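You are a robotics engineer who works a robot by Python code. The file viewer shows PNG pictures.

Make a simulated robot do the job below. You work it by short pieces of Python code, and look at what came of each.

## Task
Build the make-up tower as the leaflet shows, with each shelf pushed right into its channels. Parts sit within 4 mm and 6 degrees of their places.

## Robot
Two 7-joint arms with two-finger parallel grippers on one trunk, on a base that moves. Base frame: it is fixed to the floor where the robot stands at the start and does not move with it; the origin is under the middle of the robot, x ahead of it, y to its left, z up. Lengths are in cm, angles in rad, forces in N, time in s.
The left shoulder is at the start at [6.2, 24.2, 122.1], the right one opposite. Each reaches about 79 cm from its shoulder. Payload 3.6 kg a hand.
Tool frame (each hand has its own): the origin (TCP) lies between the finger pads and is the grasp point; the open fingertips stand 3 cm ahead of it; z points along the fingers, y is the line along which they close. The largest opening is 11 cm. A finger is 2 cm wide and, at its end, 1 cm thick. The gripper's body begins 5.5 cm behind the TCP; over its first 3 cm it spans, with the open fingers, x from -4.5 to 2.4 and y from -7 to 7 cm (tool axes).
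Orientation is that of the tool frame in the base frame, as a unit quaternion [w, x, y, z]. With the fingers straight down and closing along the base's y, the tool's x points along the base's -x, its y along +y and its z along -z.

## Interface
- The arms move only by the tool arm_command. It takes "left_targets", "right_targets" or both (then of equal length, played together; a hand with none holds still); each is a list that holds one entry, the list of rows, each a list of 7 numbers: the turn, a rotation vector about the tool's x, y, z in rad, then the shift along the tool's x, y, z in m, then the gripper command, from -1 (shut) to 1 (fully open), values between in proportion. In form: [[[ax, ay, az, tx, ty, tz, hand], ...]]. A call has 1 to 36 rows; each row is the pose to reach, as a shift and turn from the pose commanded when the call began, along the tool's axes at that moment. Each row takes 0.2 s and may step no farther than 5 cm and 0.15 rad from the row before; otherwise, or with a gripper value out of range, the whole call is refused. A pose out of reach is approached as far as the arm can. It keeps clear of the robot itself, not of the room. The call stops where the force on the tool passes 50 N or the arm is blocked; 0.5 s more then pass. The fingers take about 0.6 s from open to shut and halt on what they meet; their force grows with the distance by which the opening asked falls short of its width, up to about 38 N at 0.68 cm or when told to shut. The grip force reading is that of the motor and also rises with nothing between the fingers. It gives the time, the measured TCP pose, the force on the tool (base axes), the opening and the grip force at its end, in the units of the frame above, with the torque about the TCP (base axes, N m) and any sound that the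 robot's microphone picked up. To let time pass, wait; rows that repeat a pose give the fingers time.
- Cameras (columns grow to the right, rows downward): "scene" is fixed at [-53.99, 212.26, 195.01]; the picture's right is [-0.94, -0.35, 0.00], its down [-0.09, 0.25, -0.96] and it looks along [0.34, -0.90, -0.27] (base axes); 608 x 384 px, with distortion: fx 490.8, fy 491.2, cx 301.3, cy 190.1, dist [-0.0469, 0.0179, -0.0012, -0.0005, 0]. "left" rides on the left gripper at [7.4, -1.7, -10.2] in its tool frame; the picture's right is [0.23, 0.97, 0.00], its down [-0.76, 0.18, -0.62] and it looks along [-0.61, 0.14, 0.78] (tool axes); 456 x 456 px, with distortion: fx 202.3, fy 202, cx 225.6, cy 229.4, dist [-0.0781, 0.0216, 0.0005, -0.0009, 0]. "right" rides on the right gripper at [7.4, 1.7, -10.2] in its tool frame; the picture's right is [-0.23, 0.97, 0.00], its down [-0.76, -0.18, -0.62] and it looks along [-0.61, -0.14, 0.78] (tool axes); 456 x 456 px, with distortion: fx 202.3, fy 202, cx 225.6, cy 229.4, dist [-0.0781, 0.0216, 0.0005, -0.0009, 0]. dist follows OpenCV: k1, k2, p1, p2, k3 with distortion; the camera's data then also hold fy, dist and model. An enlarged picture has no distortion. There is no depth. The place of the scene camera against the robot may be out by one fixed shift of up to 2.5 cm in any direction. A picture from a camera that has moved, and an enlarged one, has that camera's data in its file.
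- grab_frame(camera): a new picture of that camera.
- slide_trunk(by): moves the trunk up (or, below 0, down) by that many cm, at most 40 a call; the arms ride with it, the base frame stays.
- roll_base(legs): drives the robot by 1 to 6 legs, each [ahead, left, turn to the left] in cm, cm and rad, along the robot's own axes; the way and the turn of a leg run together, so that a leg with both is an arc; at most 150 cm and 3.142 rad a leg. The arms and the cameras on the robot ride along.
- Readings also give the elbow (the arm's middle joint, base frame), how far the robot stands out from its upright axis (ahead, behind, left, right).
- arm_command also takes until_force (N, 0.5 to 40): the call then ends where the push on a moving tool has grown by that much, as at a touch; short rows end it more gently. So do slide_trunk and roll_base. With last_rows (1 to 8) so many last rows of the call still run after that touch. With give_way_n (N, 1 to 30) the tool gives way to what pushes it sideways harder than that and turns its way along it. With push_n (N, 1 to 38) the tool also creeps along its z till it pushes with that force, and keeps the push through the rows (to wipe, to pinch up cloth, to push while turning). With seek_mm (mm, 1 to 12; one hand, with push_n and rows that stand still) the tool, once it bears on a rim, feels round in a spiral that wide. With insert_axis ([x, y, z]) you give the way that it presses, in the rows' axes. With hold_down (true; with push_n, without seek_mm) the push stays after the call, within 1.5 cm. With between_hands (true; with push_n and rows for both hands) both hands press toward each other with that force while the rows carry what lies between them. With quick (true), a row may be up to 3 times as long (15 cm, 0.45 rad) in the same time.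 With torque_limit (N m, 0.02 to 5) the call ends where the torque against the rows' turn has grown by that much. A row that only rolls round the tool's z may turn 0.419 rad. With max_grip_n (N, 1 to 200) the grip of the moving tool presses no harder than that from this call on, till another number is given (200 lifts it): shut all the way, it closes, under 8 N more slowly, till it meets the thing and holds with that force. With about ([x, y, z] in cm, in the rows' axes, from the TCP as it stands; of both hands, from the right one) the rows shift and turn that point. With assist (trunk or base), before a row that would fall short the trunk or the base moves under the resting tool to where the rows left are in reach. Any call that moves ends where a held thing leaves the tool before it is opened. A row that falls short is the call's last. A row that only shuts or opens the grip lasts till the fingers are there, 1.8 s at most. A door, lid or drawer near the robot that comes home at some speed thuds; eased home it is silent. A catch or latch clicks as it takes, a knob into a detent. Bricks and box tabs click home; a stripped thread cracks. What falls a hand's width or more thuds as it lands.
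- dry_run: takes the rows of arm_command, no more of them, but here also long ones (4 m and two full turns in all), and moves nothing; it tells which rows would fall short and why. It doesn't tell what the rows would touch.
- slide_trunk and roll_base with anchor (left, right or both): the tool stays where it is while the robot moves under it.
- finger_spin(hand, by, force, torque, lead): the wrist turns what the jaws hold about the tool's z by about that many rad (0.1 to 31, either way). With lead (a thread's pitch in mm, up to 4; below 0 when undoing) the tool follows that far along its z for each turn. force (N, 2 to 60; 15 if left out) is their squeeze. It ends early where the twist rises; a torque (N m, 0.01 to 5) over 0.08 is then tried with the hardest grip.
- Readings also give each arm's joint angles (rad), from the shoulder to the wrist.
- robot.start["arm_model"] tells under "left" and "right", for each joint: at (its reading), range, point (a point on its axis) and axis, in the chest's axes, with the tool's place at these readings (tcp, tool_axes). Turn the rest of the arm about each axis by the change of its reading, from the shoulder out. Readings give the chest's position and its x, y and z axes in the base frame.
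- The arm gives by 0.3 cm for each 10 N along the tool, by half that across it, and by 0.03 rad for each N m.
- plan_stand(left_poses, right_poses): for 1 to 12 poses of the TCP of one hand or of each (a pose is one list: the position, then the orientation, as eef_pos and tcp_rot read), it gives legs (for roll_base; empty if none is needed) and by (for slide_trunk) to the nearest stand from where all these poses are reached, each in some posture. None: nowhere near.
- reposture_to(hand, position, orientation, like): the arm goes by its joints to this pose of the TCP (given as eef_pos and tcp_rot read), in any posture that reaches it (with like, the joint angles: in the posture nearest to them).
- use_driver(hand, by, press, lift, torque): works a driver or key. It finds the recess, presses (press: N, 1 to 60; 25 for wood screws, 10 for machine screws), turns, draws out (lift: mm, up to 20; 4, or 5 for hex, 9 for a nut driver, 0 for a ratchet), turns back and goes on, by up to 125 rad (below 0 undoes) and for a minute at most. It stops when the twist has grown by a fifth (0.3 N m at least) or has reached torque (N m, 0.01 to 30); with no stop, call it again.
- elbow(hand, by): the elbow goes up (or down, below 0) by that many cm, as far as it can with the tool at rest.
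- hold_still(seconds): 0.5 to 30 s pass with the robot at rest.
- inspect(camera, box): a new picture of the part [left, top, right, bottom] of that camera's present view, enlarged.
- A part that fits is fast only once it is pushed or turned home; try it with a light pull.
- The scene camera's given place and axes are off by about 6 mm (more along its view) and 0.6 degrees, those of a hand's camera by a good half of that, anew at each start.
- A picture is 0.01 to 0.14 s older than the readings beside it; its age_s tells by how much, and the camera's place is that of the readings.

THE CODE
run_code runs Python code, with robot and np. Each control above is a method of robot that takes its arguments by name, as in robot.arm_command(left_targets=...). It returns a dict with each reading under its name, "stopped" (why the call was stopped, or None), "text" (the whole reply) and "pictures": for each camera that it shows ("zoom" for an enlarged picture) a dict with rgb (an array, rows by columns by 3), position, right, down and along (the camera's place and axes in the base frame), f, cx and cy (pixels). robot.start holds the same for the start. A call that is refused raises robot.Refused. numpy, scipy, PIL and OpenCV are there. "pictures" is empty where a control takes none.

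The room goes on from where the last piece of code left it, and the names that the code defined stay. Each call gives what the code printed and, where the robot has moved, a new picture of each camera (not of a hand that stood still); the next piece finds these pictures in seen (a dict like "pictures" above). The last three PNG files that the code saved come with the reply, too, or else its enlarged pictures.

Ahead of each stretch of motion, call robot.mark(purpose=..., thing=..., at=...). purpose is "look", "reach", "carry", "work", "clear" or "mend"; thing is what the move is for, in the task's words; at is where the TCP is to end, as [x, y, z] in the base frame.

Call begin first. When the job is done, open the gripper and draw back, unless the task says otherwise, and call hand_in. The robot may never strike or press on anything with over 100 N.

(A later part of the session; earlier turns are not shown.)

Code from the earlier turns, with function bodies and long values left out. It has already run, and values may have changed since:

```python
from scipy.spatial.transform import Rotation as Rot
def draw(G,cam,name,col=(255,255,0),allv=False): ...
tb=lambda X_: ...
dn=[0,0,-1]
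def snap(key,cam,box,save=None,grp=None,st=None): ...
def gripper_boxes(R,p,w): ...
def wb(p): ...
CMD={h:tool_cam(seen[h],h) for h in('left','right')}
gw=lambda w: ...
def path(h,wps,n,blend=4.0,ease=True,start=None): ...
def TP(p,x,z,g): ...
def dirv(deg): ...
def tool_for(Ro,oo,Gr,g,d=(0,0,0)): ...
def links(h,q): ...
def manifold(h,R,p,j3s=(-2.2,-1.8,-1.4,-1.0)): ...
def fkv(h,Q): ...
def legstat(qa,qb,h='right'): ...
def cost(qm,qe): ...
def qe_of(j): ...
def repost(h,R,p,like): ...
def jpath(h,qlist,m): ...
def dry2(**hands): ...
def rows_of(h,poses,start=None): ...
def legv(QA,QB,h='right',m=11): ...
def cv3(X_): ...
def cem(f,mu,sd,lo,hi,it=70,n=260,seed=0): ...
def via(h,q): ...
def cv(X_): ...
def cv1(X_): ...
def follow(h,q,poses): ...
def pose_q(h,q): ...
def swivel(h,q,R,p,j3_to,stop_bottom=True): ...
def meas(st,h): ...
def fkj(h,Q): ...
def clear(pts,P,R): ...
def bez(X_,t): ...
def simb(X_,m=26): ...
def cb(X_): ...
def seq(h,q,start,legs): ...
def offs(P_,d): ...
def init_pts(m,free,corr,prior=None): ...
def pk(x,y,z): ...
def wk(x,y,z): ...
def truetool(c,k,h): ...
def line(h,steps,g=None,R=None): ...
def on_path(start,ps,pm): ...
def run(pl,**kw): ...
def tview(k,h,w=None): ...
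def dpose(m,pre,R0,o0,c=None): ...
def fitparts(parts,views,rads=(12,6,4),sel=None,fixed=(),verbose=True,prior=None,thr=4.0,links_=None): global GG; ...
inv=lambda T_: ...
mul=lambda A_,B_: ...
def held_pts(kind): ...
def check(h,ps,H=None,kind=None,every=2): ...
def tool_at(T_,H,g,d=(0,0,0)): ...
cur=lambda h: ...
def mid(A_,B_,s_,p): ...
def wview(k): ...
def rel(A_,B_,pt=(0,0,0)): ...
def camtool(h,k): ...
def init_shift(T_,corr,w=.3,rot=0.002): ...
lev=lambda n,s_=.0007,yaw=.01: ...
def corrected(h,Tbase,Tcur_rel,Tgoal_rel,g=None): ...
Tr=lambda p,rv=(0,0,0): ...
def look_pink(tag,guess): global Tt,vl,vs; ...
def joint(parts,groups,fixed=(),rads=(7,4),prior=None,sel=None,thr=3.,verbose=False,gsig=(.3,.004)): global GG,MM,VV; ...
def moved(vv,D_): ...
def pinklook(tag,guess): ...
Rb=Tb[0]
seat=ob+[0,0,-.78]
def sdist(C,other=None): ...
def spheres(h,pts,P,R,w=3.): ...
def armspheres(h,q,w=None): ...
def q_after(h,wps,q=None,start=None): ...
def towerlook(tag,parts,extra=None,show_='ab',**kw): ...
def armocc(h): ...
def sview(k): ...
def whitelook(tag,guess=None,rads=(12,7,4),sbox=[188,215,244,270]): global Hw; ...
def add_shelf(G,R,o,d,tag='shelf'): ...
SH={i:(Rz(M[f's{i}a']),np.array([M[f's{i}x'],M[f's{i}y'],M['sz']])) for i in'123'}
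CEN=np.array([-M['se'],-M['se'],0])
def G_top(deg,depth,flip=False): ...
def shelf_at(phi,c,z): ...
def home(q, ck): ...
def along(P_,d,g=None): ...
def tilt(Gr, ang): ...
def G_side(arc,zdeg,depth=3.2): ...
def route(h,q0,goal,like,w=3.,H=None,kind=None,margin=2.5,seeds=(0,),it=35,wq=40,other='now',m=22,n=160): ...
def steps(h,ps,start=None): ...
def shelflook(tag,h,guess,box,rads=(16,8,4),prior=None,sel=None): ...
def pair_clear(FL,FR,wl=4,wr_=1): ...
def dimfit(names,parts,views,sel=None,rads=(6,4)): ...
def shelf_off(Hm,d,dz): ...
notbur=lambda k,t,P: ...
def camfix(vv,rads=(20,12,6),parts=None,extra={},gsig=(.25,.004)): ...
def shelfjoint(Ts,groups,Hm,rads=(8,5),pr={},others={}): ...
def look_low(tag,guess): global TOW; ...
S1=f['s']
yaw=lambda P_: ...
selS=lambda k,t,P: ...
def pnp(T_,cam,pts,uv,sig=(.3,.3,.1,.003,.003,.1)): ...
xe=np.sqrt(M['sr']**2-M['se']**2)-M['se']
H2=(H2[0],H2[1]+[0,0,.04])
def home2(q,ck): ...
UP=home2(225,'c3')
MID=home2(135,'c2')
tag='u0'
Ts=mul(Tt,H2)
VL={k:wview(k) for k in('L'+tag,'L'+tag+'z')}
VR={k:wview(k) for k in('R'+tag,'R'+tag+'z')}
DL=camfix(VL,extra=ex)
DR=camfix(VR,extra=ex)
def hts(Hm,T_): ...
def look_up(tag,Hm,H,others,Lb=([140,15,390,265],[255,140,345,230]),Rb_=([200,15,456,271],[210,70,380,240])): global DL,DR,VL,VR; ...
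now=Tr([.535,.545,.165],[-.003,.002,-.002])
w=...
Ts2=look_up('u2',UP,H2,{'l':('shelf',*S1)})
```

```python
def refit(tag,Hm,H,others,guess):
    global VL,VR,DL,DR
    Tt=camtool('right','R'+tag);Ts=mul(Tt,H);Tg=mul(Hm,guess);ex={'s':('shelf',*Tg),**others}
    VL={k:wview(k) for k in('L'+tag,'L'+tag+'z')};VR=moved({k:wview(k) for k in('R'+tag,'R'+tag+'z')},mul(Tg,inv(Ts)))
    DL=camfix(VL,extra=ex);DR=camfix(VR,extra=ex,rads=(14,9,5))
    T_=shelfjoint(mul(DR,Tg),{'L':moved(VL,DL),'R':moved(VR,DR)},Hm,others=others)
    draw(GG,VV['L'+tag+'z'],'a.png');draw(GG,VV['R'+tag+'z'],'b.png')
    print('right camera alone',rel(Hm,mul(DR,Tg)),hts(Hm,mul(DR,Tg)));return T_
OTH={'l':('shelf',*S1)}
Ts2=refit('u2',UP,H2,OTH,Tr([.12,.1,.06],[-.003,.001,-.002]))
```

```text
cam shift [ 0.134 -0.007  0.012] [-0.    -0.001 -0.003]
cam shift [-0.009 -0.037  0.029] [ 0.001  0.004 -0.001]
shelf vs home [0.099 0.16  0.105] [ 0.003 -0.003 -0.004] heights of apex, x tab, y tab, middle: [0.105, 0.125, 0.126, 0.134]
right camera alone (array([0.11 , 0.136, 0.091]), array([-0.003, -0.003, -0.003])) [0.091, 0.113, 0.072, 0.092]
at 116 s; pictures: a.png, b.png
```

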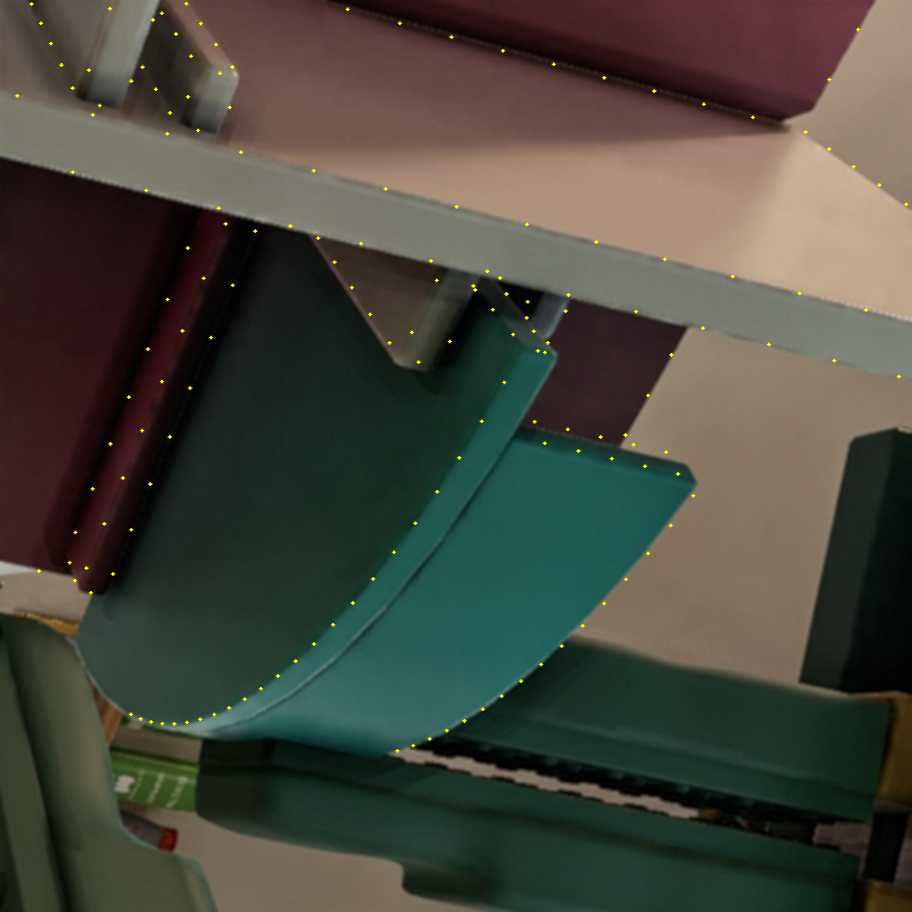

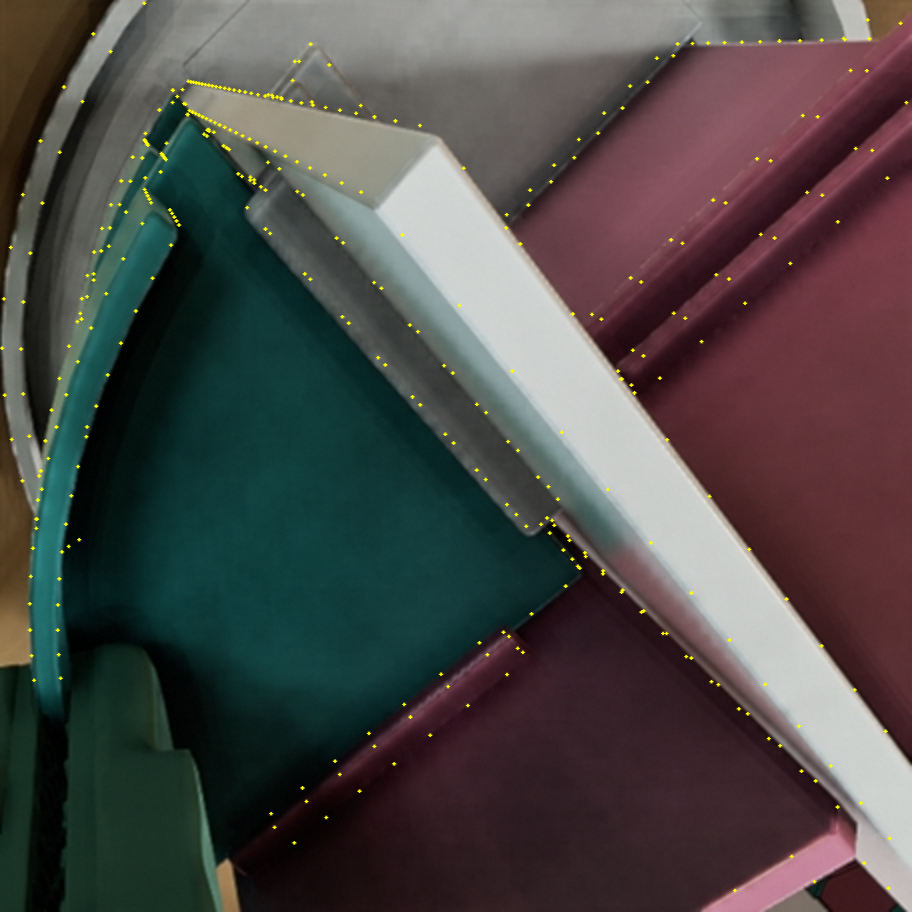

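```python
now=Tr([.105,.15,.10],[0,0,-.003])
w=[corrected('right',UP,now,Tr(p_,[0,0,-.002])) for p_ in([.02,.04,.06],[-.07,-.07,.04],[-.15,-.15,.03],[-.15,-.15,.03],[-.15,-.15,.03])]
S=run({'right':w},until_force=5)
print(S['right_mean force'] if 'right_mean force' in S else None)
def snaps(tag,Lb=([140,15,390,265],[255,140,345,230]),Rb_=([200,15,456,271],[210,70,380,240])):
    snap('L'+tag,'left',Lb[0]);snap('L'+tag+'z','left',Lb[1]);snap('R'+tag,'right',Rb_[0]);snap('R'+tag+'z','right',Rb_[1])
snaps('u3');Ts2=refit('u3',UP,H2,OTH,Tr([-.1,-.1,.05],[-.001,0,-.002]))
```

```text
right cmd [54.607 28.263 93.641] meas-cmd [-0.139 -0.045 -0.158] [-0.    -0.003  0.003]
t 117.5 stopped: None
right uvz [54.424 28.286 93.5  ] F [-0.162 -1.017  1.3  ] T [-0.056 -0.021  0.02 ] w 0.24 g 37.8 q [1.758, 0.452, -1.435, 1.676, 2.251, -2.086, 2.801] elb [ 48.  -0. 109.]
  > right joints allow a turn about the tool's z of: [1.047, -6.283]
[-0.78, -1.1, 1.3]
cam shift [ 0.114 -0.026  0.021] [ 0.    -0.003 -0.004]
cam shift [-0.007  0.04  -0.026] [ 0.003 -0.001  0.   ]
shelf vs home [-0.088 -0.104  0.037] [ 0.005 -0.001 -0.002] heights of apex, x tab, y tab, middle: [0.037, 0.045, 0.069, 0.066]
right camera alone (array([-0.095, -0.126,  0.023]), array([-0.004, -0.   , -0.002])) [0.023, 0.026, -0.004, 0.005]
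at 118 s; pictures: scene, a.png, b.png
```

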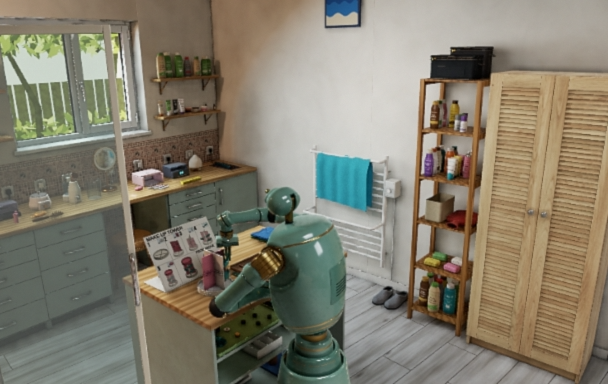

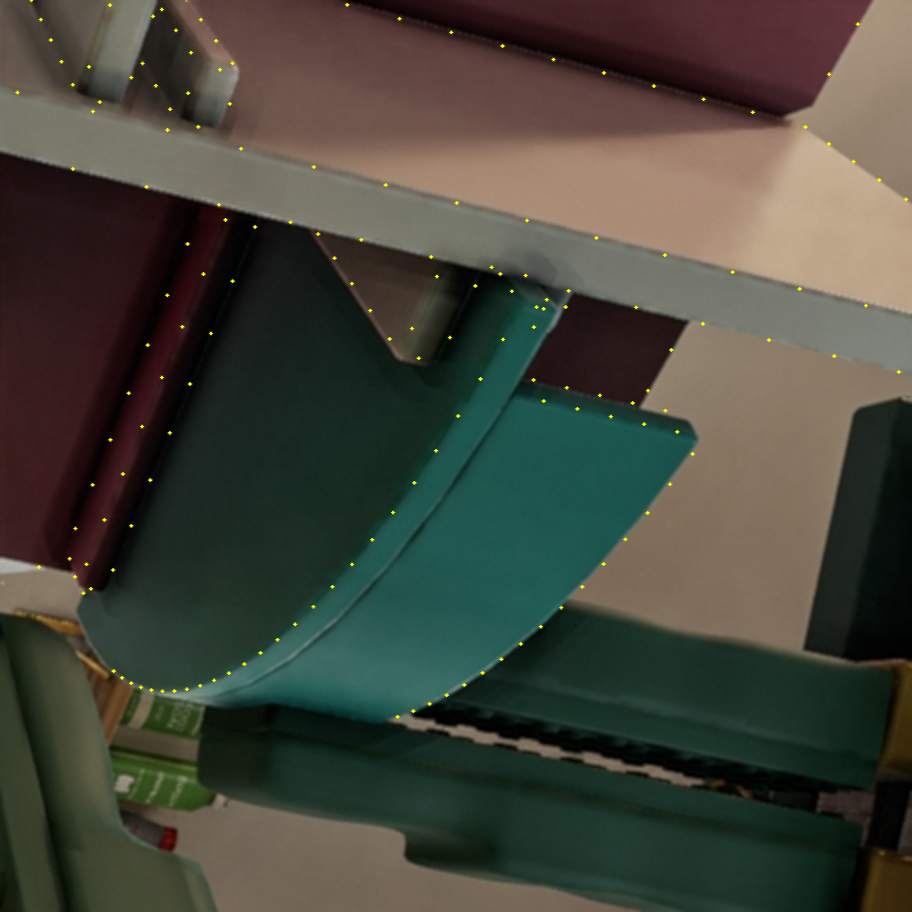

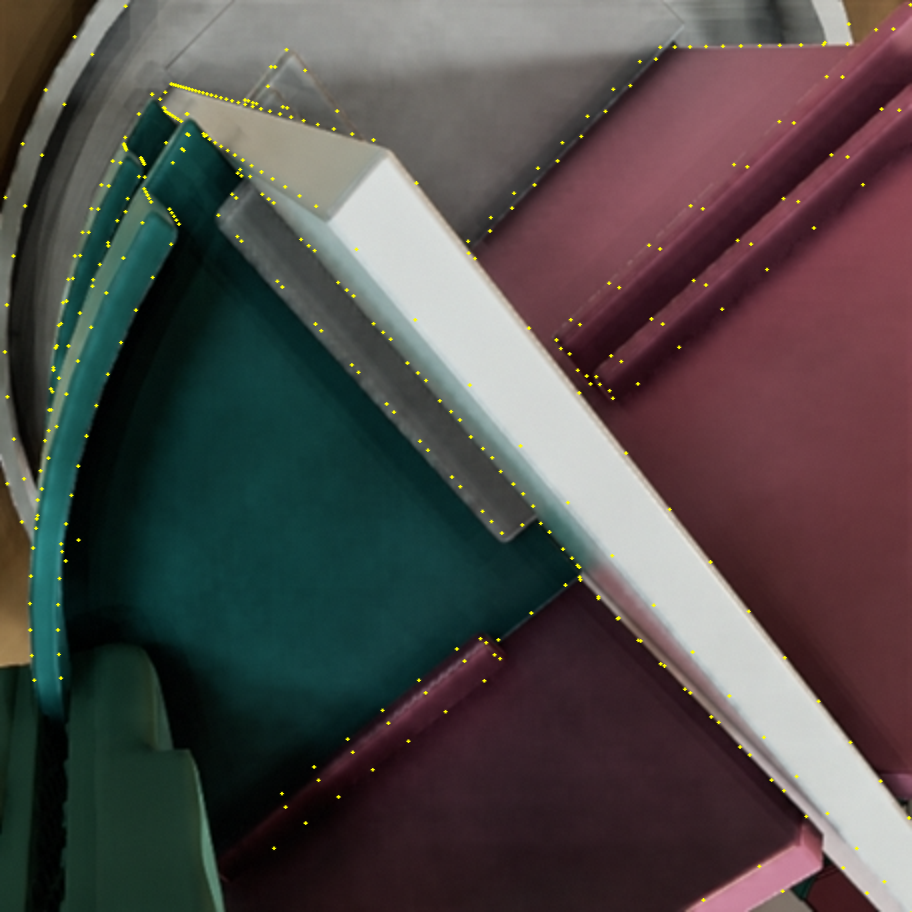

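```python
robot.mark(purpose='clear',thing='second shelf',at=[float(x) for x in CMD['right'][1]])
c=cur('right');S=run({'right':[(c[0],c[1],gw(1.0)),(c[0],c[1],gw(2.0)),(c[0],c[1],gw(2.0))]})
snaps('u4');Ts2=refit('u4',UP,H2,OTH,Tr([-.09,-.1,.02],[-.001,0,-.002]))
```

```text
right cmd [54.607 28.263 93.641] meas-cmd [-0.148  0.098 -0.291] [ 0.    -0.003  0.001]
t 118.7 stopped: None
right uvz [54.374 28.279 93.35 ] F [0.342 0.231 0.2  ] T [ 0.004 -0.041  0.   ] w 2.05 g 0.1 q [1.759, 0.449, -1.436, 1.67, 2.251, -2.086, 2.8] elb [ 48.   0. 109.]
  > right joints allow a turn about the tool's z of: [1.047, -6.283]
cam shift [ 0.125 -0.019  0.012] [ 0.001 -0.001 -0.007]
cam shift [ 0.045  0.088 -0.001] [ 0.006 -0.003  0.006]
shelf vs home [-0.093 -0.174  0.115] [0.011 0.016 0.   ] heights of apex, x tab, y tab, middle: [0.115, 0.004, 0.19, 0.089]
right camera alone (array([-0.133, -0.159,  0.017]), array([-0.007,  0.001,  0.004])) [0.017, 0.013, -0.033, -0.021]
at 119 s; pictures: scene, right, a.png, b.png
```

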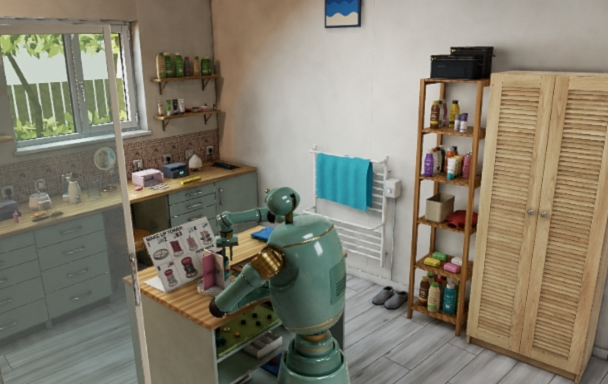

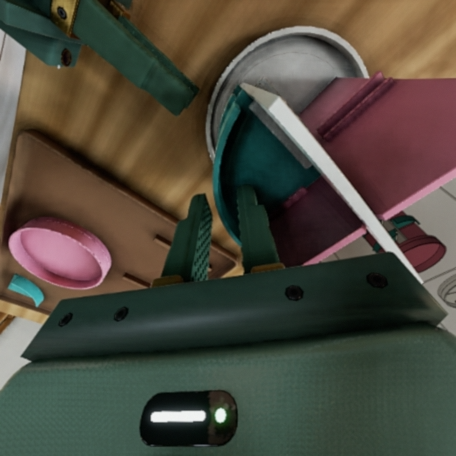

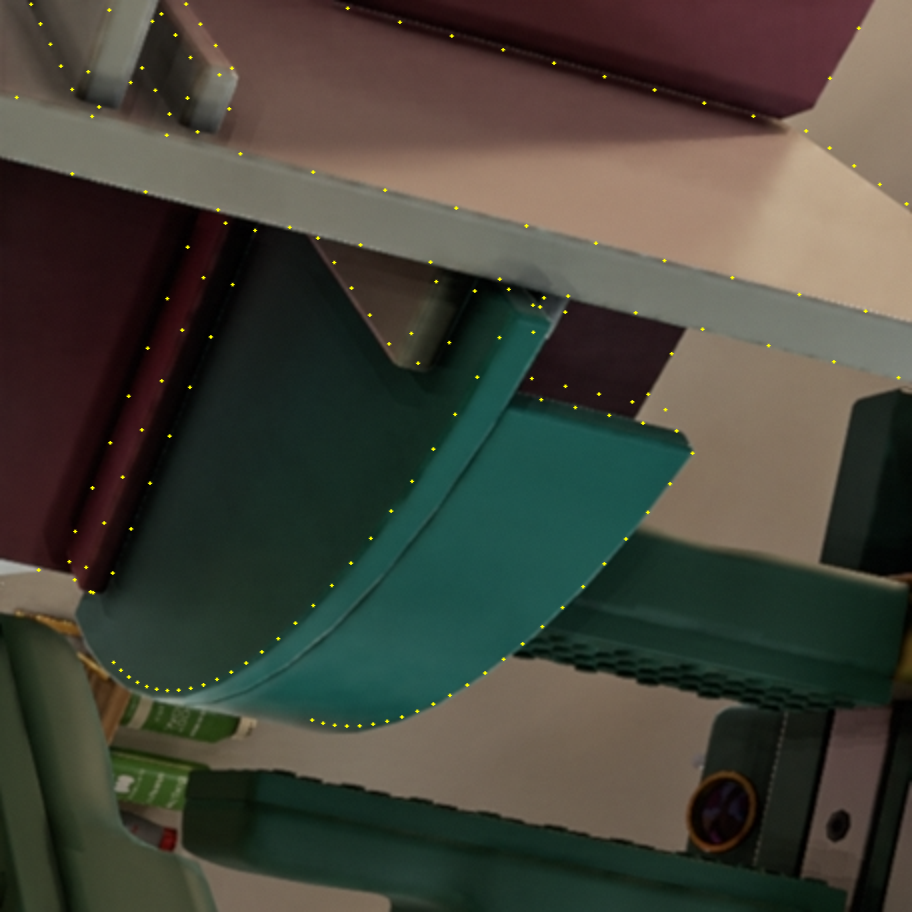

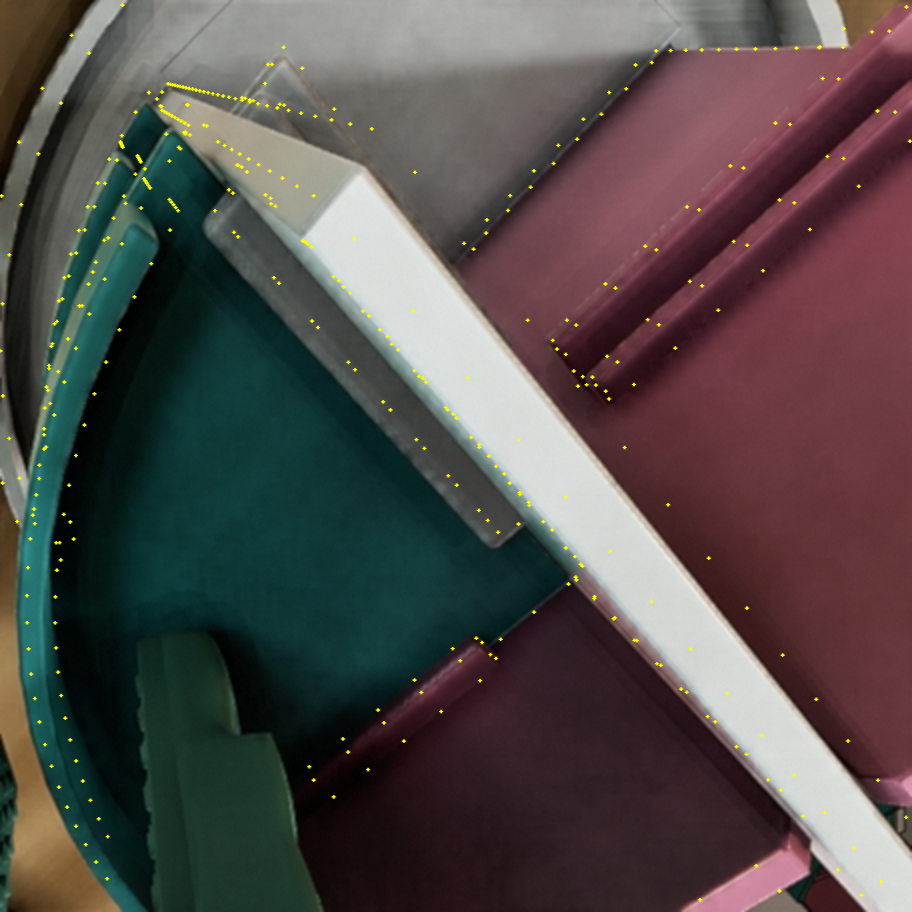

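```python
Hrel=mul(inv(camtool('right','Ru4')),mul(UP,Tr([-.07,-.07,0])))
Hrel=(Hrel[0],H2[1]+[0,-.12,-.05])
Ts2=refit('u4',UP,Hrel,OTH,Tr([-.06,-.06,.0],[0,0,-.002]))
G3=G_top(45,.8,True);pick3=tool_for(*SH['3'],G3,gw(2.0));hov3=offs(pick3,[0,0,2.2])
c=cur('right');w=[offs(c,[0,0,2.6]),offs(c,[-1.5,-4,4]),offs(pick3,[0,2,7]),hov3]
ps,L_=path('right',w,22,blend=2.5);print(L_,steps('right',ps));Fq=check('right',ps,every=3);print([tb(p_[1]).round(1).tolist() for p_ in ps[:5]])
pl3=tool_for(*shelf_off(MID,2,.15),G3,-1)
seq('right',Fq[-1,:7],hov3[:2],[('pick',[pick3]),('carry',[offs(pick3,[0,0,5]),TP([46,10,97],dirv(185),dn,-1),TP([48,28,102],dirv(215),dn,-1),offs(pl3,[-1.5,1,11.5]),offs(pl3,[-1,1,3]),pl3])])
manifold('right',*pl3[:2])
```

```text
cam shift [ 0.126 -0.019  0.012] [ 0.001 -0.001 -0.007]
cam shift [0.026 0.091 0.03 ] [-0.002  0.001 -0.002]
shelf vs home [-0.083 -0.095  0.031] [-0.001 -0.004 -0.015] heights of apex, x tab, y tab, middle: [0.031, 0.061, 0.025, 0.048]
right camera alone (array([-0.085, -0.159,  0.031]), array([ 0.002, -0.   , -0.004])) [0.031, 0.031, 0.042, 0.039]
61.100177665934126 (np.float64(0.016), np.float64(3.14))
 0 tcp [54.6 28.3 94.5] q [ 1.78  0.45 -1.43  1.66  2.28 -2.1   2.8 ] e 0.000 elb [ 49.   0. 110.] wr [ 55.  28. 113.]
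 3 tcp [52.8 22.8 97.3] q [ 1.85  0.63 -1.44  1.85  2.39 -2.13  2.85] e 0.000 elb [ 47.  -5. 112.] wr [ 53.  23. 116.]
 6 tcp [50.6 13.9 95.5] q [ 1.8   0.93 -1.41  2.1   2.37 -2.11  2.82] e 0.000 elb [ 43. -14. 110.] wr [ 51.  14. 114.]
 9 tcp [48.4  4.9 93.6] q [ 1.7   1.26 -1.37  2.25  2.31 -2.06  2.67] e 0.000 elb [ 37. -21. 109.] wr [ 48.   5. 113.]
12 tcp [46.2 -4.1 91.7] q [ 1.61  1.59 -1.35  2.31  2.21 -1.93  2.36] e 0.000 elb [ 27. -26. 110.] wr [ 46.  -4. 111.]
15 tcp [ 44.  -13.1  89.8] q [ 1.59  1.86 -1.45  2.24  2.12 -1.77  2.  ] e 0.000 elb [ 19. -28. 112.] wr [ 44. -13. 109.]
18 tcp [ 42.  -21.7  87.5] q [ 1.63  2.02 -1.59  2.08  2.05 -1.65  1.67] e 0.000 elb [ 14. -28. 112.] wr [ 42. -22. 106.]
21 tcp [ 41.8 -24.2  83.1] q [ 1.66  2.01 -1.75  1.98  1.93 -1.5   1.53] e 0.000 elb [ 15. -28. 111.] wr [ 42. -24. 102.]
[[54.6, 28.3, 94.5], [54.4, 27.6, 95.8], [53.7, 25.7, 97.1], [52.8, 22.8, 97.3], [52.0, 19.9, 96.7]]
pick       [ 1.67  1.98 -1.83  1.96  1.88 -1.42  1.51] maxerr 0.0 |q|max [1.7 2.  1.8 2.  1.9 1.5 1.5] maxstep 0.04 elb [ 15. -28. 111.] min z 111.0
carry      [ 1.54  0.   -1.22  1.32  2.08 -2.32  1.54] maxerr 0.0 |q|max [1.9 2.  1.8 2.4 2.6 2.4 2.2] maxstep 0.11 elb [ 46.  14. 103.] min z 103.0
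   [ 2.22 -0.09 -2.2   1.32 -1.29  1.3  -2.92]  | [ 2.22 -0.09 -2.2   1.32  2.58 -1.3   0.95]  elb [ 44.  16. 121.]
   [ 1.95  0.03 -1.8   1.32 -1.87  1.67 -2.93]  | [ 1.95  0.03 -1.8   1.32  2.28 -1.67  1.23]  elb [ 47.  13. 114.]
   [ 1.67  0.04 -1.4   1.32 -2.45  2.1  -3.13]! | [ 1.67  0.04 -1.4   1.32  2.12 -2.1   1.44]  elb [ 47.  13. 106.]
   [ 1.4  -0.07 -1.    1.32  3.03  2.64  2.65]! | [ 1.4  -0.07 -1.    1.32  2.08 -2.64  1.7 ]  elb [45. 15. 99.]
at 119 s; pictures: a.png, b.png
```

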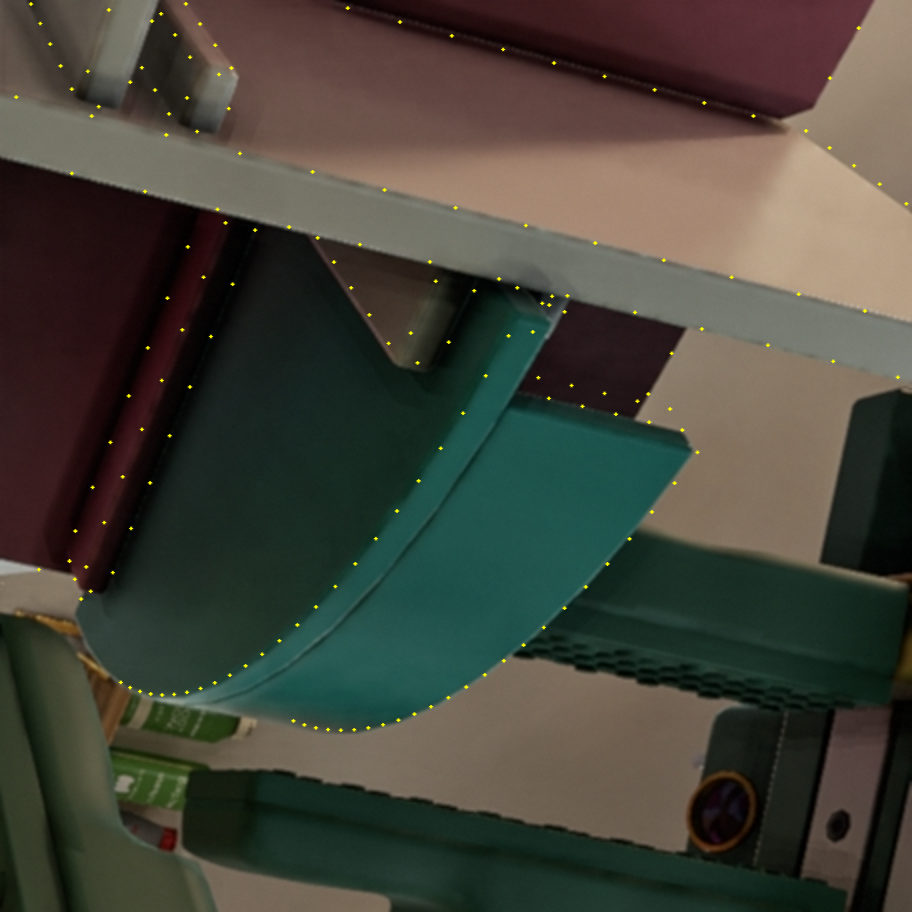

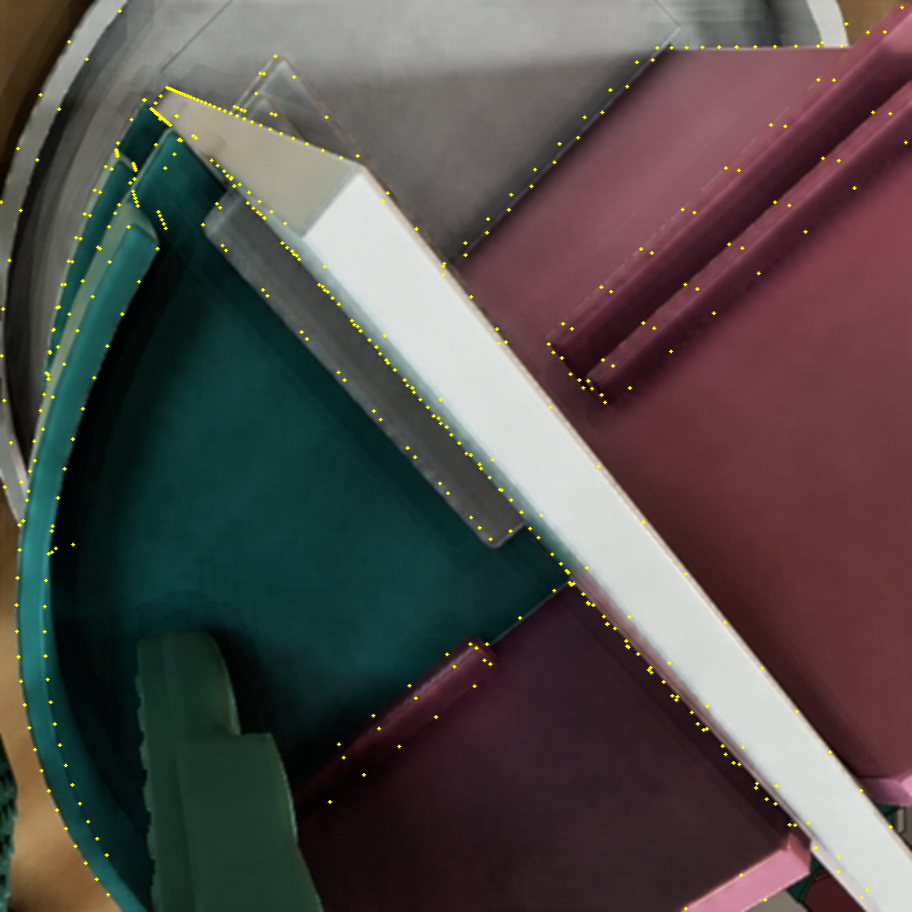

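```python
S2=mul(UP,Tr([-.07,-.08,.01]))
G3=G_top(35.9,.8,True);pick3=tool_for(*SH['3'],G3,gw(2.0));hov3=offs(pick3,[0,0,2.2])
c=cur('right');w=[offs(c,[0,0,3.2]),offs(c,[-1.5,-4,4]),offs(pick3,[0,2,7]),hov3]
ps,L_=path('right',w,22,blend=2.5);print(steps('right',ps),[tb(p_[1]).round(1).tolist() for p_ in ps[:3]]);Fq=follow('right',S['right_joint angles'],ps);print(Fq[-1].round(2),Fq[:,7].max())
robot.mark(purpose='reach',thing='third shelf',at=[float(x) for x in hov3[1]])
S=run({'right':ps})
T3,Tt=shelflook('s3h','right',SH['3'],[110,70,300,260],prior={**lev('s',.002,.05),'sz':(0,.1)})
print('shift',rel(SH['3'],T3),'tool vs cmd',rel(CMD['right'],Tt))
print('tool in shelf',rel(T3,Tt)[0],'wanted',G3[1])
snap('Lq0','left',[140,15,390,265],'b.png')
```

```text
(np.float64(0.026), np.float64(3.21)) [[54.6, 28.3, 94.5], [54.4, 27.8, 96.0], [53.8, 26.1, 97.2]]
[ 1.67  1.99 -1.75  1.93  1.95 -1.5   1.66  0.  ] 3.867066230675671e-05
right cmd [ 42.517 -25.189  83.104] meas-cmd [ 0.099  0.039 -0.044] [-0.002 -0.001  0.   ]
t 124.1 stopped: None
right uvz [ 42.674 -25.009  83.13 ] F [-0.376 -0.137  0.3  ] T [ 0.    0.   -0.01] w 2.05 g 0.0 q [1.723, 1.998, -1.778, 1.939, 1.948, -1.538, 1.674] elb [ 15. -28. 110.]
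  > right joints allow a turn about the tool's z of: [1.396, -4.887]
sx=-0.1085(0.006) sy=-0.0020(0.008) sz=-0.0377(0.022) sa=0.0007(0.002) sb=0.0011(0.002) sc=0.0014(0.002)
{'Rs3h': (84, 0.55)}
shift (array([-0.094, -0.051, -0.034]), array([0.   , 0.001, 0.001])) tool vs cmd (array([-0.109, -0.017,  0.113]), array([ 0.   , -0.003, -0.   ]))
tool in shelf [6.026 4.112 6.168] wanted [5.884 4.167 4.04 ]
at 124 s; pictures: scene, right, a.png, b.png
```

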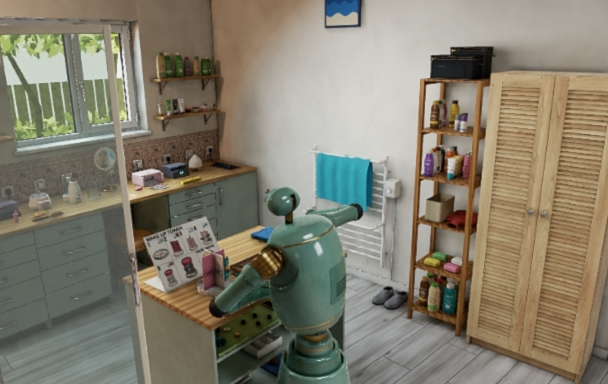

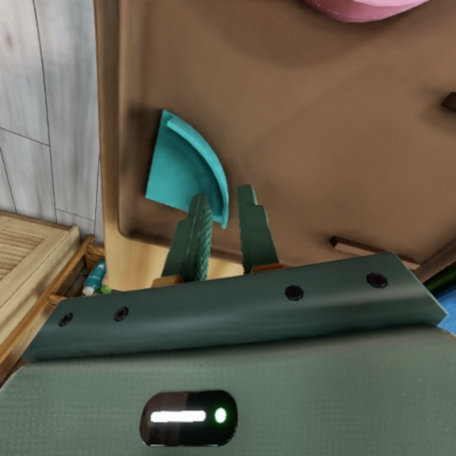

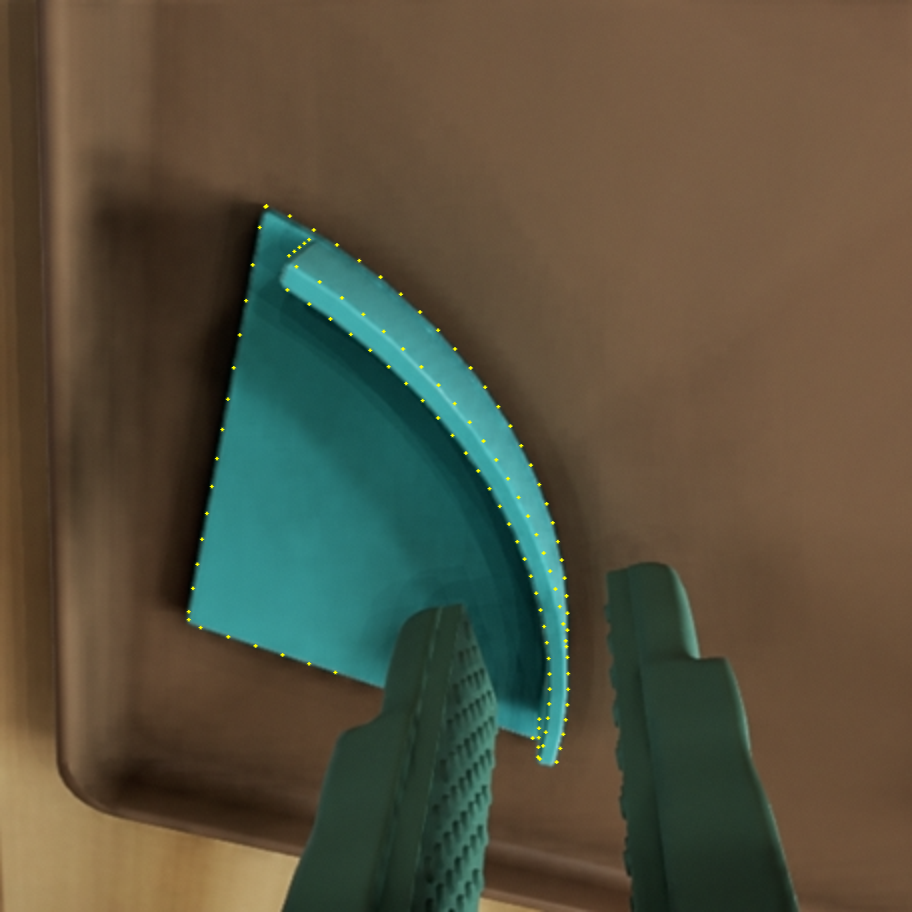

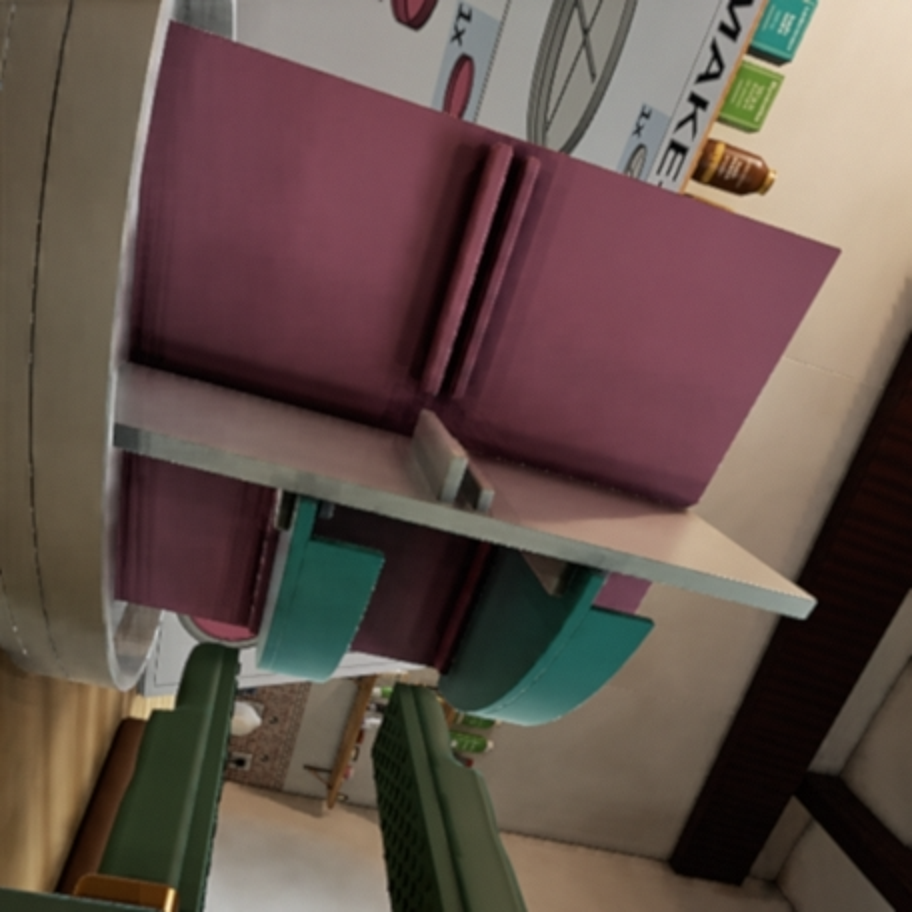

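```python
d_=T3[0]@(G3[1]+[0,0,.03]-rel(T3,Tt)[0]);print(tb(d_))
gp=(CMD['right'][0],CMD['right'][1]+d_*[.7,.7,1],gw(2.0))
ps,_=path('right',[gp],4)
ps+= [(gp[0],gp[1],gw(1.0)),(gp[0],gp[1],-1),(gp[0],gp[1],-1)]
robot.mark(purpose='reach',thing='third shelf',at=[float(x) for x in gp[1]])
S=run({'right':ps})
T3g,Tt=shelflook('s3g','right',T3,[100,60,300,260],prior={**lev('s',.01,.05),'sz':(0,.1)})
H3=mul(inv(Tt),T3g);print('tool in shelf',rel(T3g,Tt),'moved',rel(T3,T3g))
print('tilt of shelf against tool z',H3[0][:,2])
```

```text
[-0.14   0.067 -2.098]
right cmd [ 42.42  -25.142  81.006] meas-cmd [ 0.139 -0.028  0.05 ] [-0.002  0.     0.   ]
t 126.4 stopped: None
right uvz [ 42.498 -25.169  81.12 ] F [-0.282 -0.103  1.7  ] T [-0.007  0.019 -0.01 ] w 0.22 g 37.7 q [1.714, 1.976, -1.841, 1.916, 1.897, -1.452, 1.644] elb [ 15. -28. 110.]
  > right joints allow a turn about the tool's z of: [1.396, -4.712]
sx=0.0223(0.028) sy=-0.1436(0.027) sz=-0.1488(0.067) sa=0.0140(0.005) sb=-0.0177(0.005) sc=-0.0026(0.003)
{'Rs3g': (46, 0.52)}
tool in shelf (array([6.04 , 4.451, 4.259]), array([ 1.426,  2.797, -0.037])) moved (array([ 0.073, -0.113, -0.24 ]), array([ 0.02 , -0.01 , -0.003]))
tilt of shelf against tool z [-0.012 -0.02  -1.   ]
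at 126 s; pictures: scene, right, a.png
```

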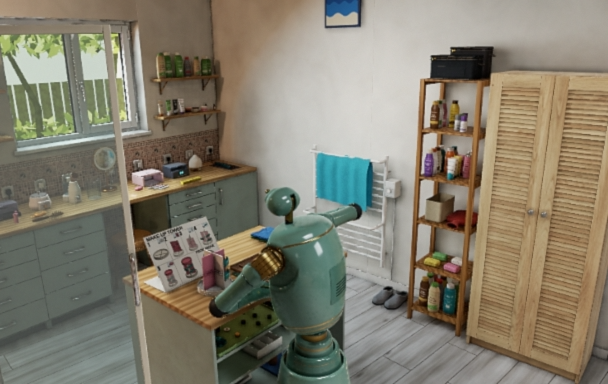

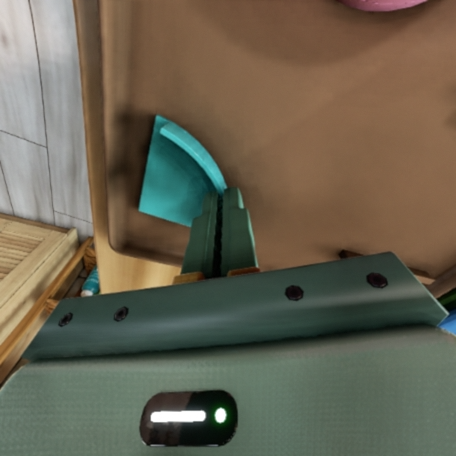

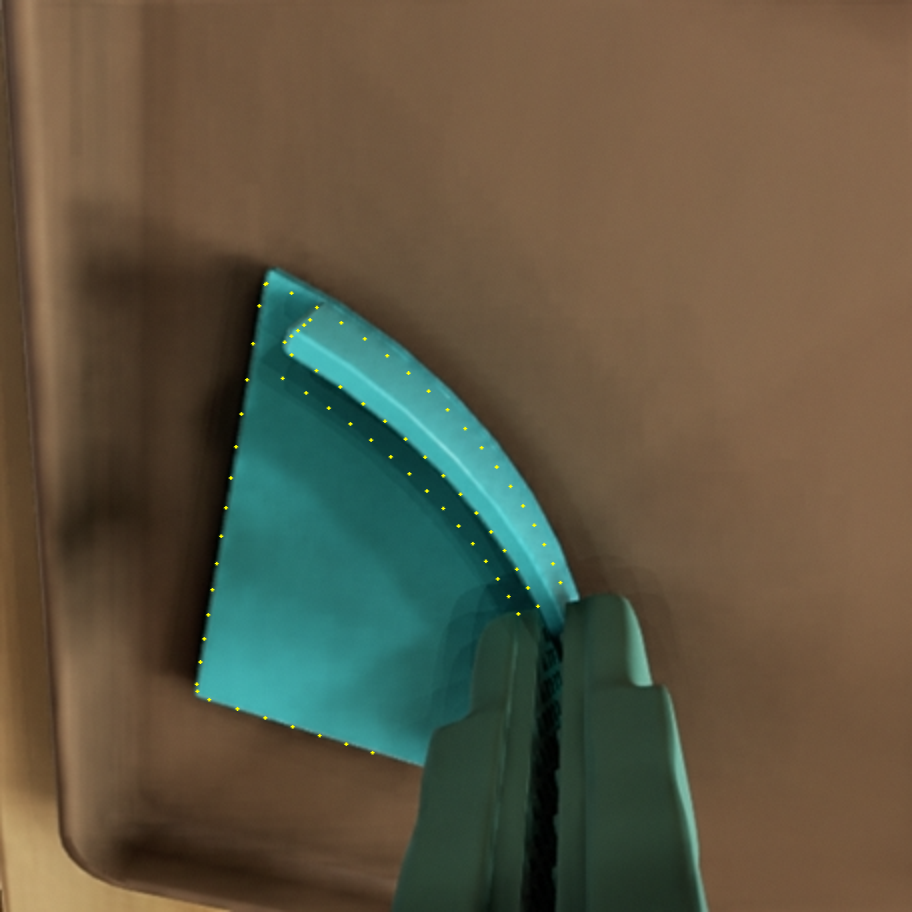

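```python
v={'Rs3g':wview('Rs3g')}
T0=pnp(T3,v['Rs3g'],[[0,0,0],[0,xe,0]],[[195,694],[271,267]])
T3g=fitparts({'s':('shelf',*T0)},v,rads=(8,5,3),prior={**lev('s',.01,.05),'sz':(0,.1)},sel=selS)['s'];draw(GG,v['Rs3g'],'a.png')
H3=mul(inv(Tt),T3g);print('tool in shelf',rel(T3g,Tt),'moved',rel(T3,T3g))
print('tilt of shelf against tool z',H3[0][:,2])
```

```text
sx=-0.0009(0.025) sy=0.0291(0.025) sz=0.0476(0.061) sa=-0.0012(0.005) sb=0.0147(0.006) sc=0.0073(0.002)
{'Rs3g': (51, 0.47)}
tool in shelf (array([5.869, 4.002, 4.092]), array([1.427, 2.788, 0.018])) moved (array([0.164, 0.196, 0.184]), array([-0.008,  0.013,  0.001]))
tilt of shelf against tool z [-0.004  0.015 -1.   ]
at 126 s; pictures: a.png
```

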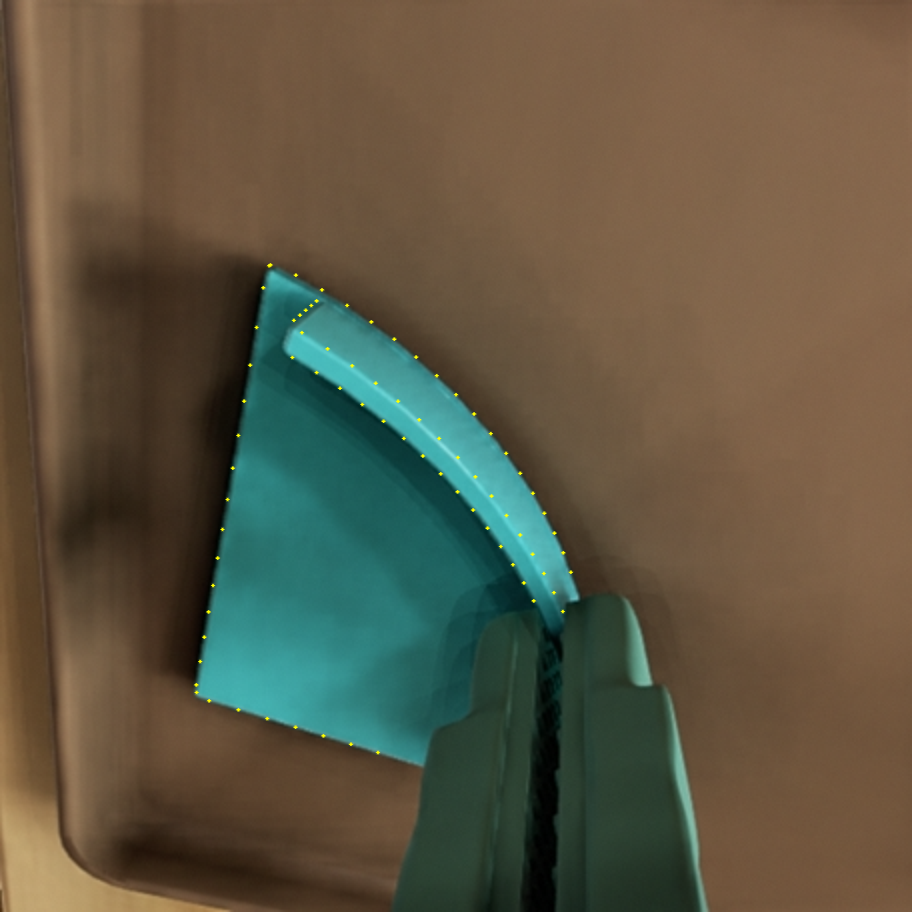

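```python
H3=mul(inv(Tt),(Rot.from_matrix([T3[0],T3g[0]]).mean().as_matrix(),T3g[1]+[0,0,-.06]))
goal=tool_at(shelf_off(MID,2.0,.25),H3,-1);print(tb(goal[1]),yaw(goal),yaw(cur('right')))
a1=yaw(goal)%360;c=cur('right')
w=[offs(c,[0,0,3]),TP(tb(c[1])+[.3,4,7],dirv(130),dn,-1),TP([44,12,95],dirv(190),dn,-1),TP([44.2,27,97.5],dirv(a1),dn,-1),(goal[0],wb([44.4,42,97]),-1),offs(goal,[-3.5,2.5,1.5]),goal]
ps,L_=path('right',w,32,blend=3.5);print(L_,steps('right',ps));Fq=check('right',ps,H3,'shelf',every=3)
def shelf_cloud():
    a=np.radians(np.linspace(2.5,87.5,10));return np.vstack([[[x,0,-.32] for x in np.linspace(0,7.5,8)],[[0,x,-.32] for x in np.linspace(0,7.5,8)],[[CEN[0]+7.85*np.cos(t),CEN[1]+7.85*np.sin(t),z] for t in a for z in(-.32,1.84)]])
def boxdist(P,boxes):
    return min(np.linalg.norm(np.maximum(np.maximum(lo-(P-o_)@R,(P-o_)@R-hi),0),axis=1).min() for R,o_,lo,hi in boxes)
PAN=[(Rb,seat,np.array([-7.25,-.25,0]),np.array([7.25,.25,19.1])),(Rb,seat,np.array([-.25,-7.25,0]),np.array([.25,7.25,19.1]))]
LB=[(R,o_,np.array(lo),np.array(hi)) for R,o_,lo,hi in gripper_boxes(*CMD['left'],3.3)]
SC=shelf_cloud()
for i,p_ in enumerate(ps[16:]):
    T_=mul(p_[:2],H3);P_=SC@T_[0].T+T_[1];print(i+16,tb(p_[1]).round(1),'panels',round(boxdist(P_,PAN),1),'left hand',round(boxdist(P_,LB),1))
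print(pair_clear(np.tile(np.r_[S['left_joint angles'],0],(len(Fq),1)),Fq).round(1)[-16:]);print(dry2(right=ps))
```

```text
[52.822 42.145 90.795] -144.33293340525194 121.32204519228316
85.30717604358554 (np.float64(0.091), np.float64(3.02))
 0 tcp [ 42.4 -25.1  81.7] q [ 1.71  1.98 -1.83  1.92  1.91 -1.47  1.65] e 0.000 elb [ 15. -28. 110.] wr [ 42. -25. 101.] obj [ 36.2 -29.3  77.3] [ 43.7 -21.2  79.4]
 3 tcp [ 42.6 -22.6  86.4] q [ 1.69  2.01 -1.66  2.03  2.02 -1.65  1.71] e 0.000 elb [ 15. -28. 111.] wr [ 43. -23. 105.] obj [ 36.6 -26.7  82. ] [ 44.2 -19.2  84.1]
 6 tcp [ 43.  -14.5  89.4] q [ 1.68  1.92 -1.54  2.25  2.1  -1.78  1.8 ] e 0.000 elb [ 17. -28. 111.] wr [ 43. -15. 108.] obj [ 36.3 -20.1  85. ] [ 45.6 -12.9  87.1]
 9 tcp [43.3 -5.9 91.2] q [ 1.67  1.72 -1.45  2.39  2.19 -1.89  1.92] e 0.000 elb [ 24. -27. 111.] wr [ 43.  -6. 110.] obj [ 36.4 -12.4  86.8] [46.8 -5.1 88.9]
12 tcp [43.6  2.8 93.1] q [ 1.71  1.41 -1.39  2.44  2.3  -2.01  2.06] e 0.000 elb [ 33. -24. 110.] wr [ 44.   3. 112.] obj [37.1 -4.3 88.6] [47.7  3.2 90.8]
15 tcp [44.  11.5 94.9] q [ 1.78  1.06 -1.39  2.38  2.38 -2.08  2.12] e 0.000 elb [ 41. -17. 110.] wr [ 44.  12. 114.] obj [38.2  4.4 90.4] [48.3 11.5 92.6]
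18 tcp [44.1 20.4 96.4] q [ 1.82  0.72 -1.39  2.22  2.42 -2.12  2.06] e 0.000 elb [ 47.  -8. 111.] wr [ 44.  20. 115.] obj [39.5 13.8 92. ] [48.4 21.1 94.1]
21 tcp [44.2 29.4 97.4] q [ 1.83  0.42 -1.39  1.99  2.42 -2.16  1.96] e 0.000 elb [ 49.   1. 111.] wr [ 44.  29. 116.] obj [40.7 23.4 93. ] [48.3 30.9 95.1]
24 tcp [44.4 38.4 97.1] q [ 1.82  0.13 -1.4   1.68  2.36 -2.16  1.93] e 0.000 elb [ 48.  10. 111.] wr [ 44.  38. 116.] obj [40.9 32.5 92.7] [48.4 40.  94.8]
27 tcp [48.1 43.7 93.6] q [ 1.71 -0.03 -1.37  1.35  2.19 -2.17  1.75] e 0.000 elb [ 47.  15. 108.] wr [ 48.  44. 113.] obj [44.6 37.8 89.2] [52.1 45.3 91.3]
30 tcp [52.3 42.5 91. ] q [ 1.64 -0.01 -1.33  1.24  2.09 -2.16  1.59] e 0.000 elb [ 47.  14. 106.] wr [ 52.  42. 110.] obj [48.8 36.6 86.6] [56.3 44.1 88.7]
31 tcp [52.8 42.1 90.8] q [ 1.64 -0.   -1.33  1.24  2.08 -2.16  1.58] e 0.000 elb [ 47.  14. 106.] wr [ 53.  42. 110.] obj [49.3 36.2 86.4] [56.8 43.7 88.5]
16 [44.  14.5 95.4] panels 16.2 left hand 14.3
17 [44.1 17.4 95.9] panels 13.7 left hand 11.6
18 [44.1 20.4 96.4] panels 11.7 left hand 9.0
19 [44.2 23.4 96.9] panels 10.2 left hand 6.8
20 [44.2 26.4 97.3] panels 7.1 left hand 5.2
21 [44.2 29.4 97.4] panels 4.5 left hand 4.1
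22 [44.3 32.4 97.3] panels 3.0 left hand 3.6
23 [44.3 35.4 97.2] panels 3.0 left hand 3.5
24 [44.4 38.4 97.1] panels 3.0 left hand 3.4
25 [44.9 41.  96.6] panels 2.5 left hand 3.6
26 [46.1 42.8 95.3] panels 2.5 left hand 4.8
27 [48.1 43.7 93.6] panels 3.1 left hand 6.2
28 [49.9 43.7 92.3] panels 3.0 left hand 5.8
29 [51.3 43.2 91.4] panels 2.6 left hand 5.5
30 [52.3 42.5 91. ] panels 1.9 left hand 4.9
31 [52.8 42.1 90.8] panels 1.5 left hand 4.5
[12.7 10.4  8.5  6.9  5.9  5.4  5.6  6.2  7.7  9.2 10.2 10.4 10.2 10.   9.6  9.5]
every row is in reach
{'stopped': None, 'text': 'every row is in reach', 'every row is in reach': '', 'pictures': {}}
at 126 s; pictures: scene
```

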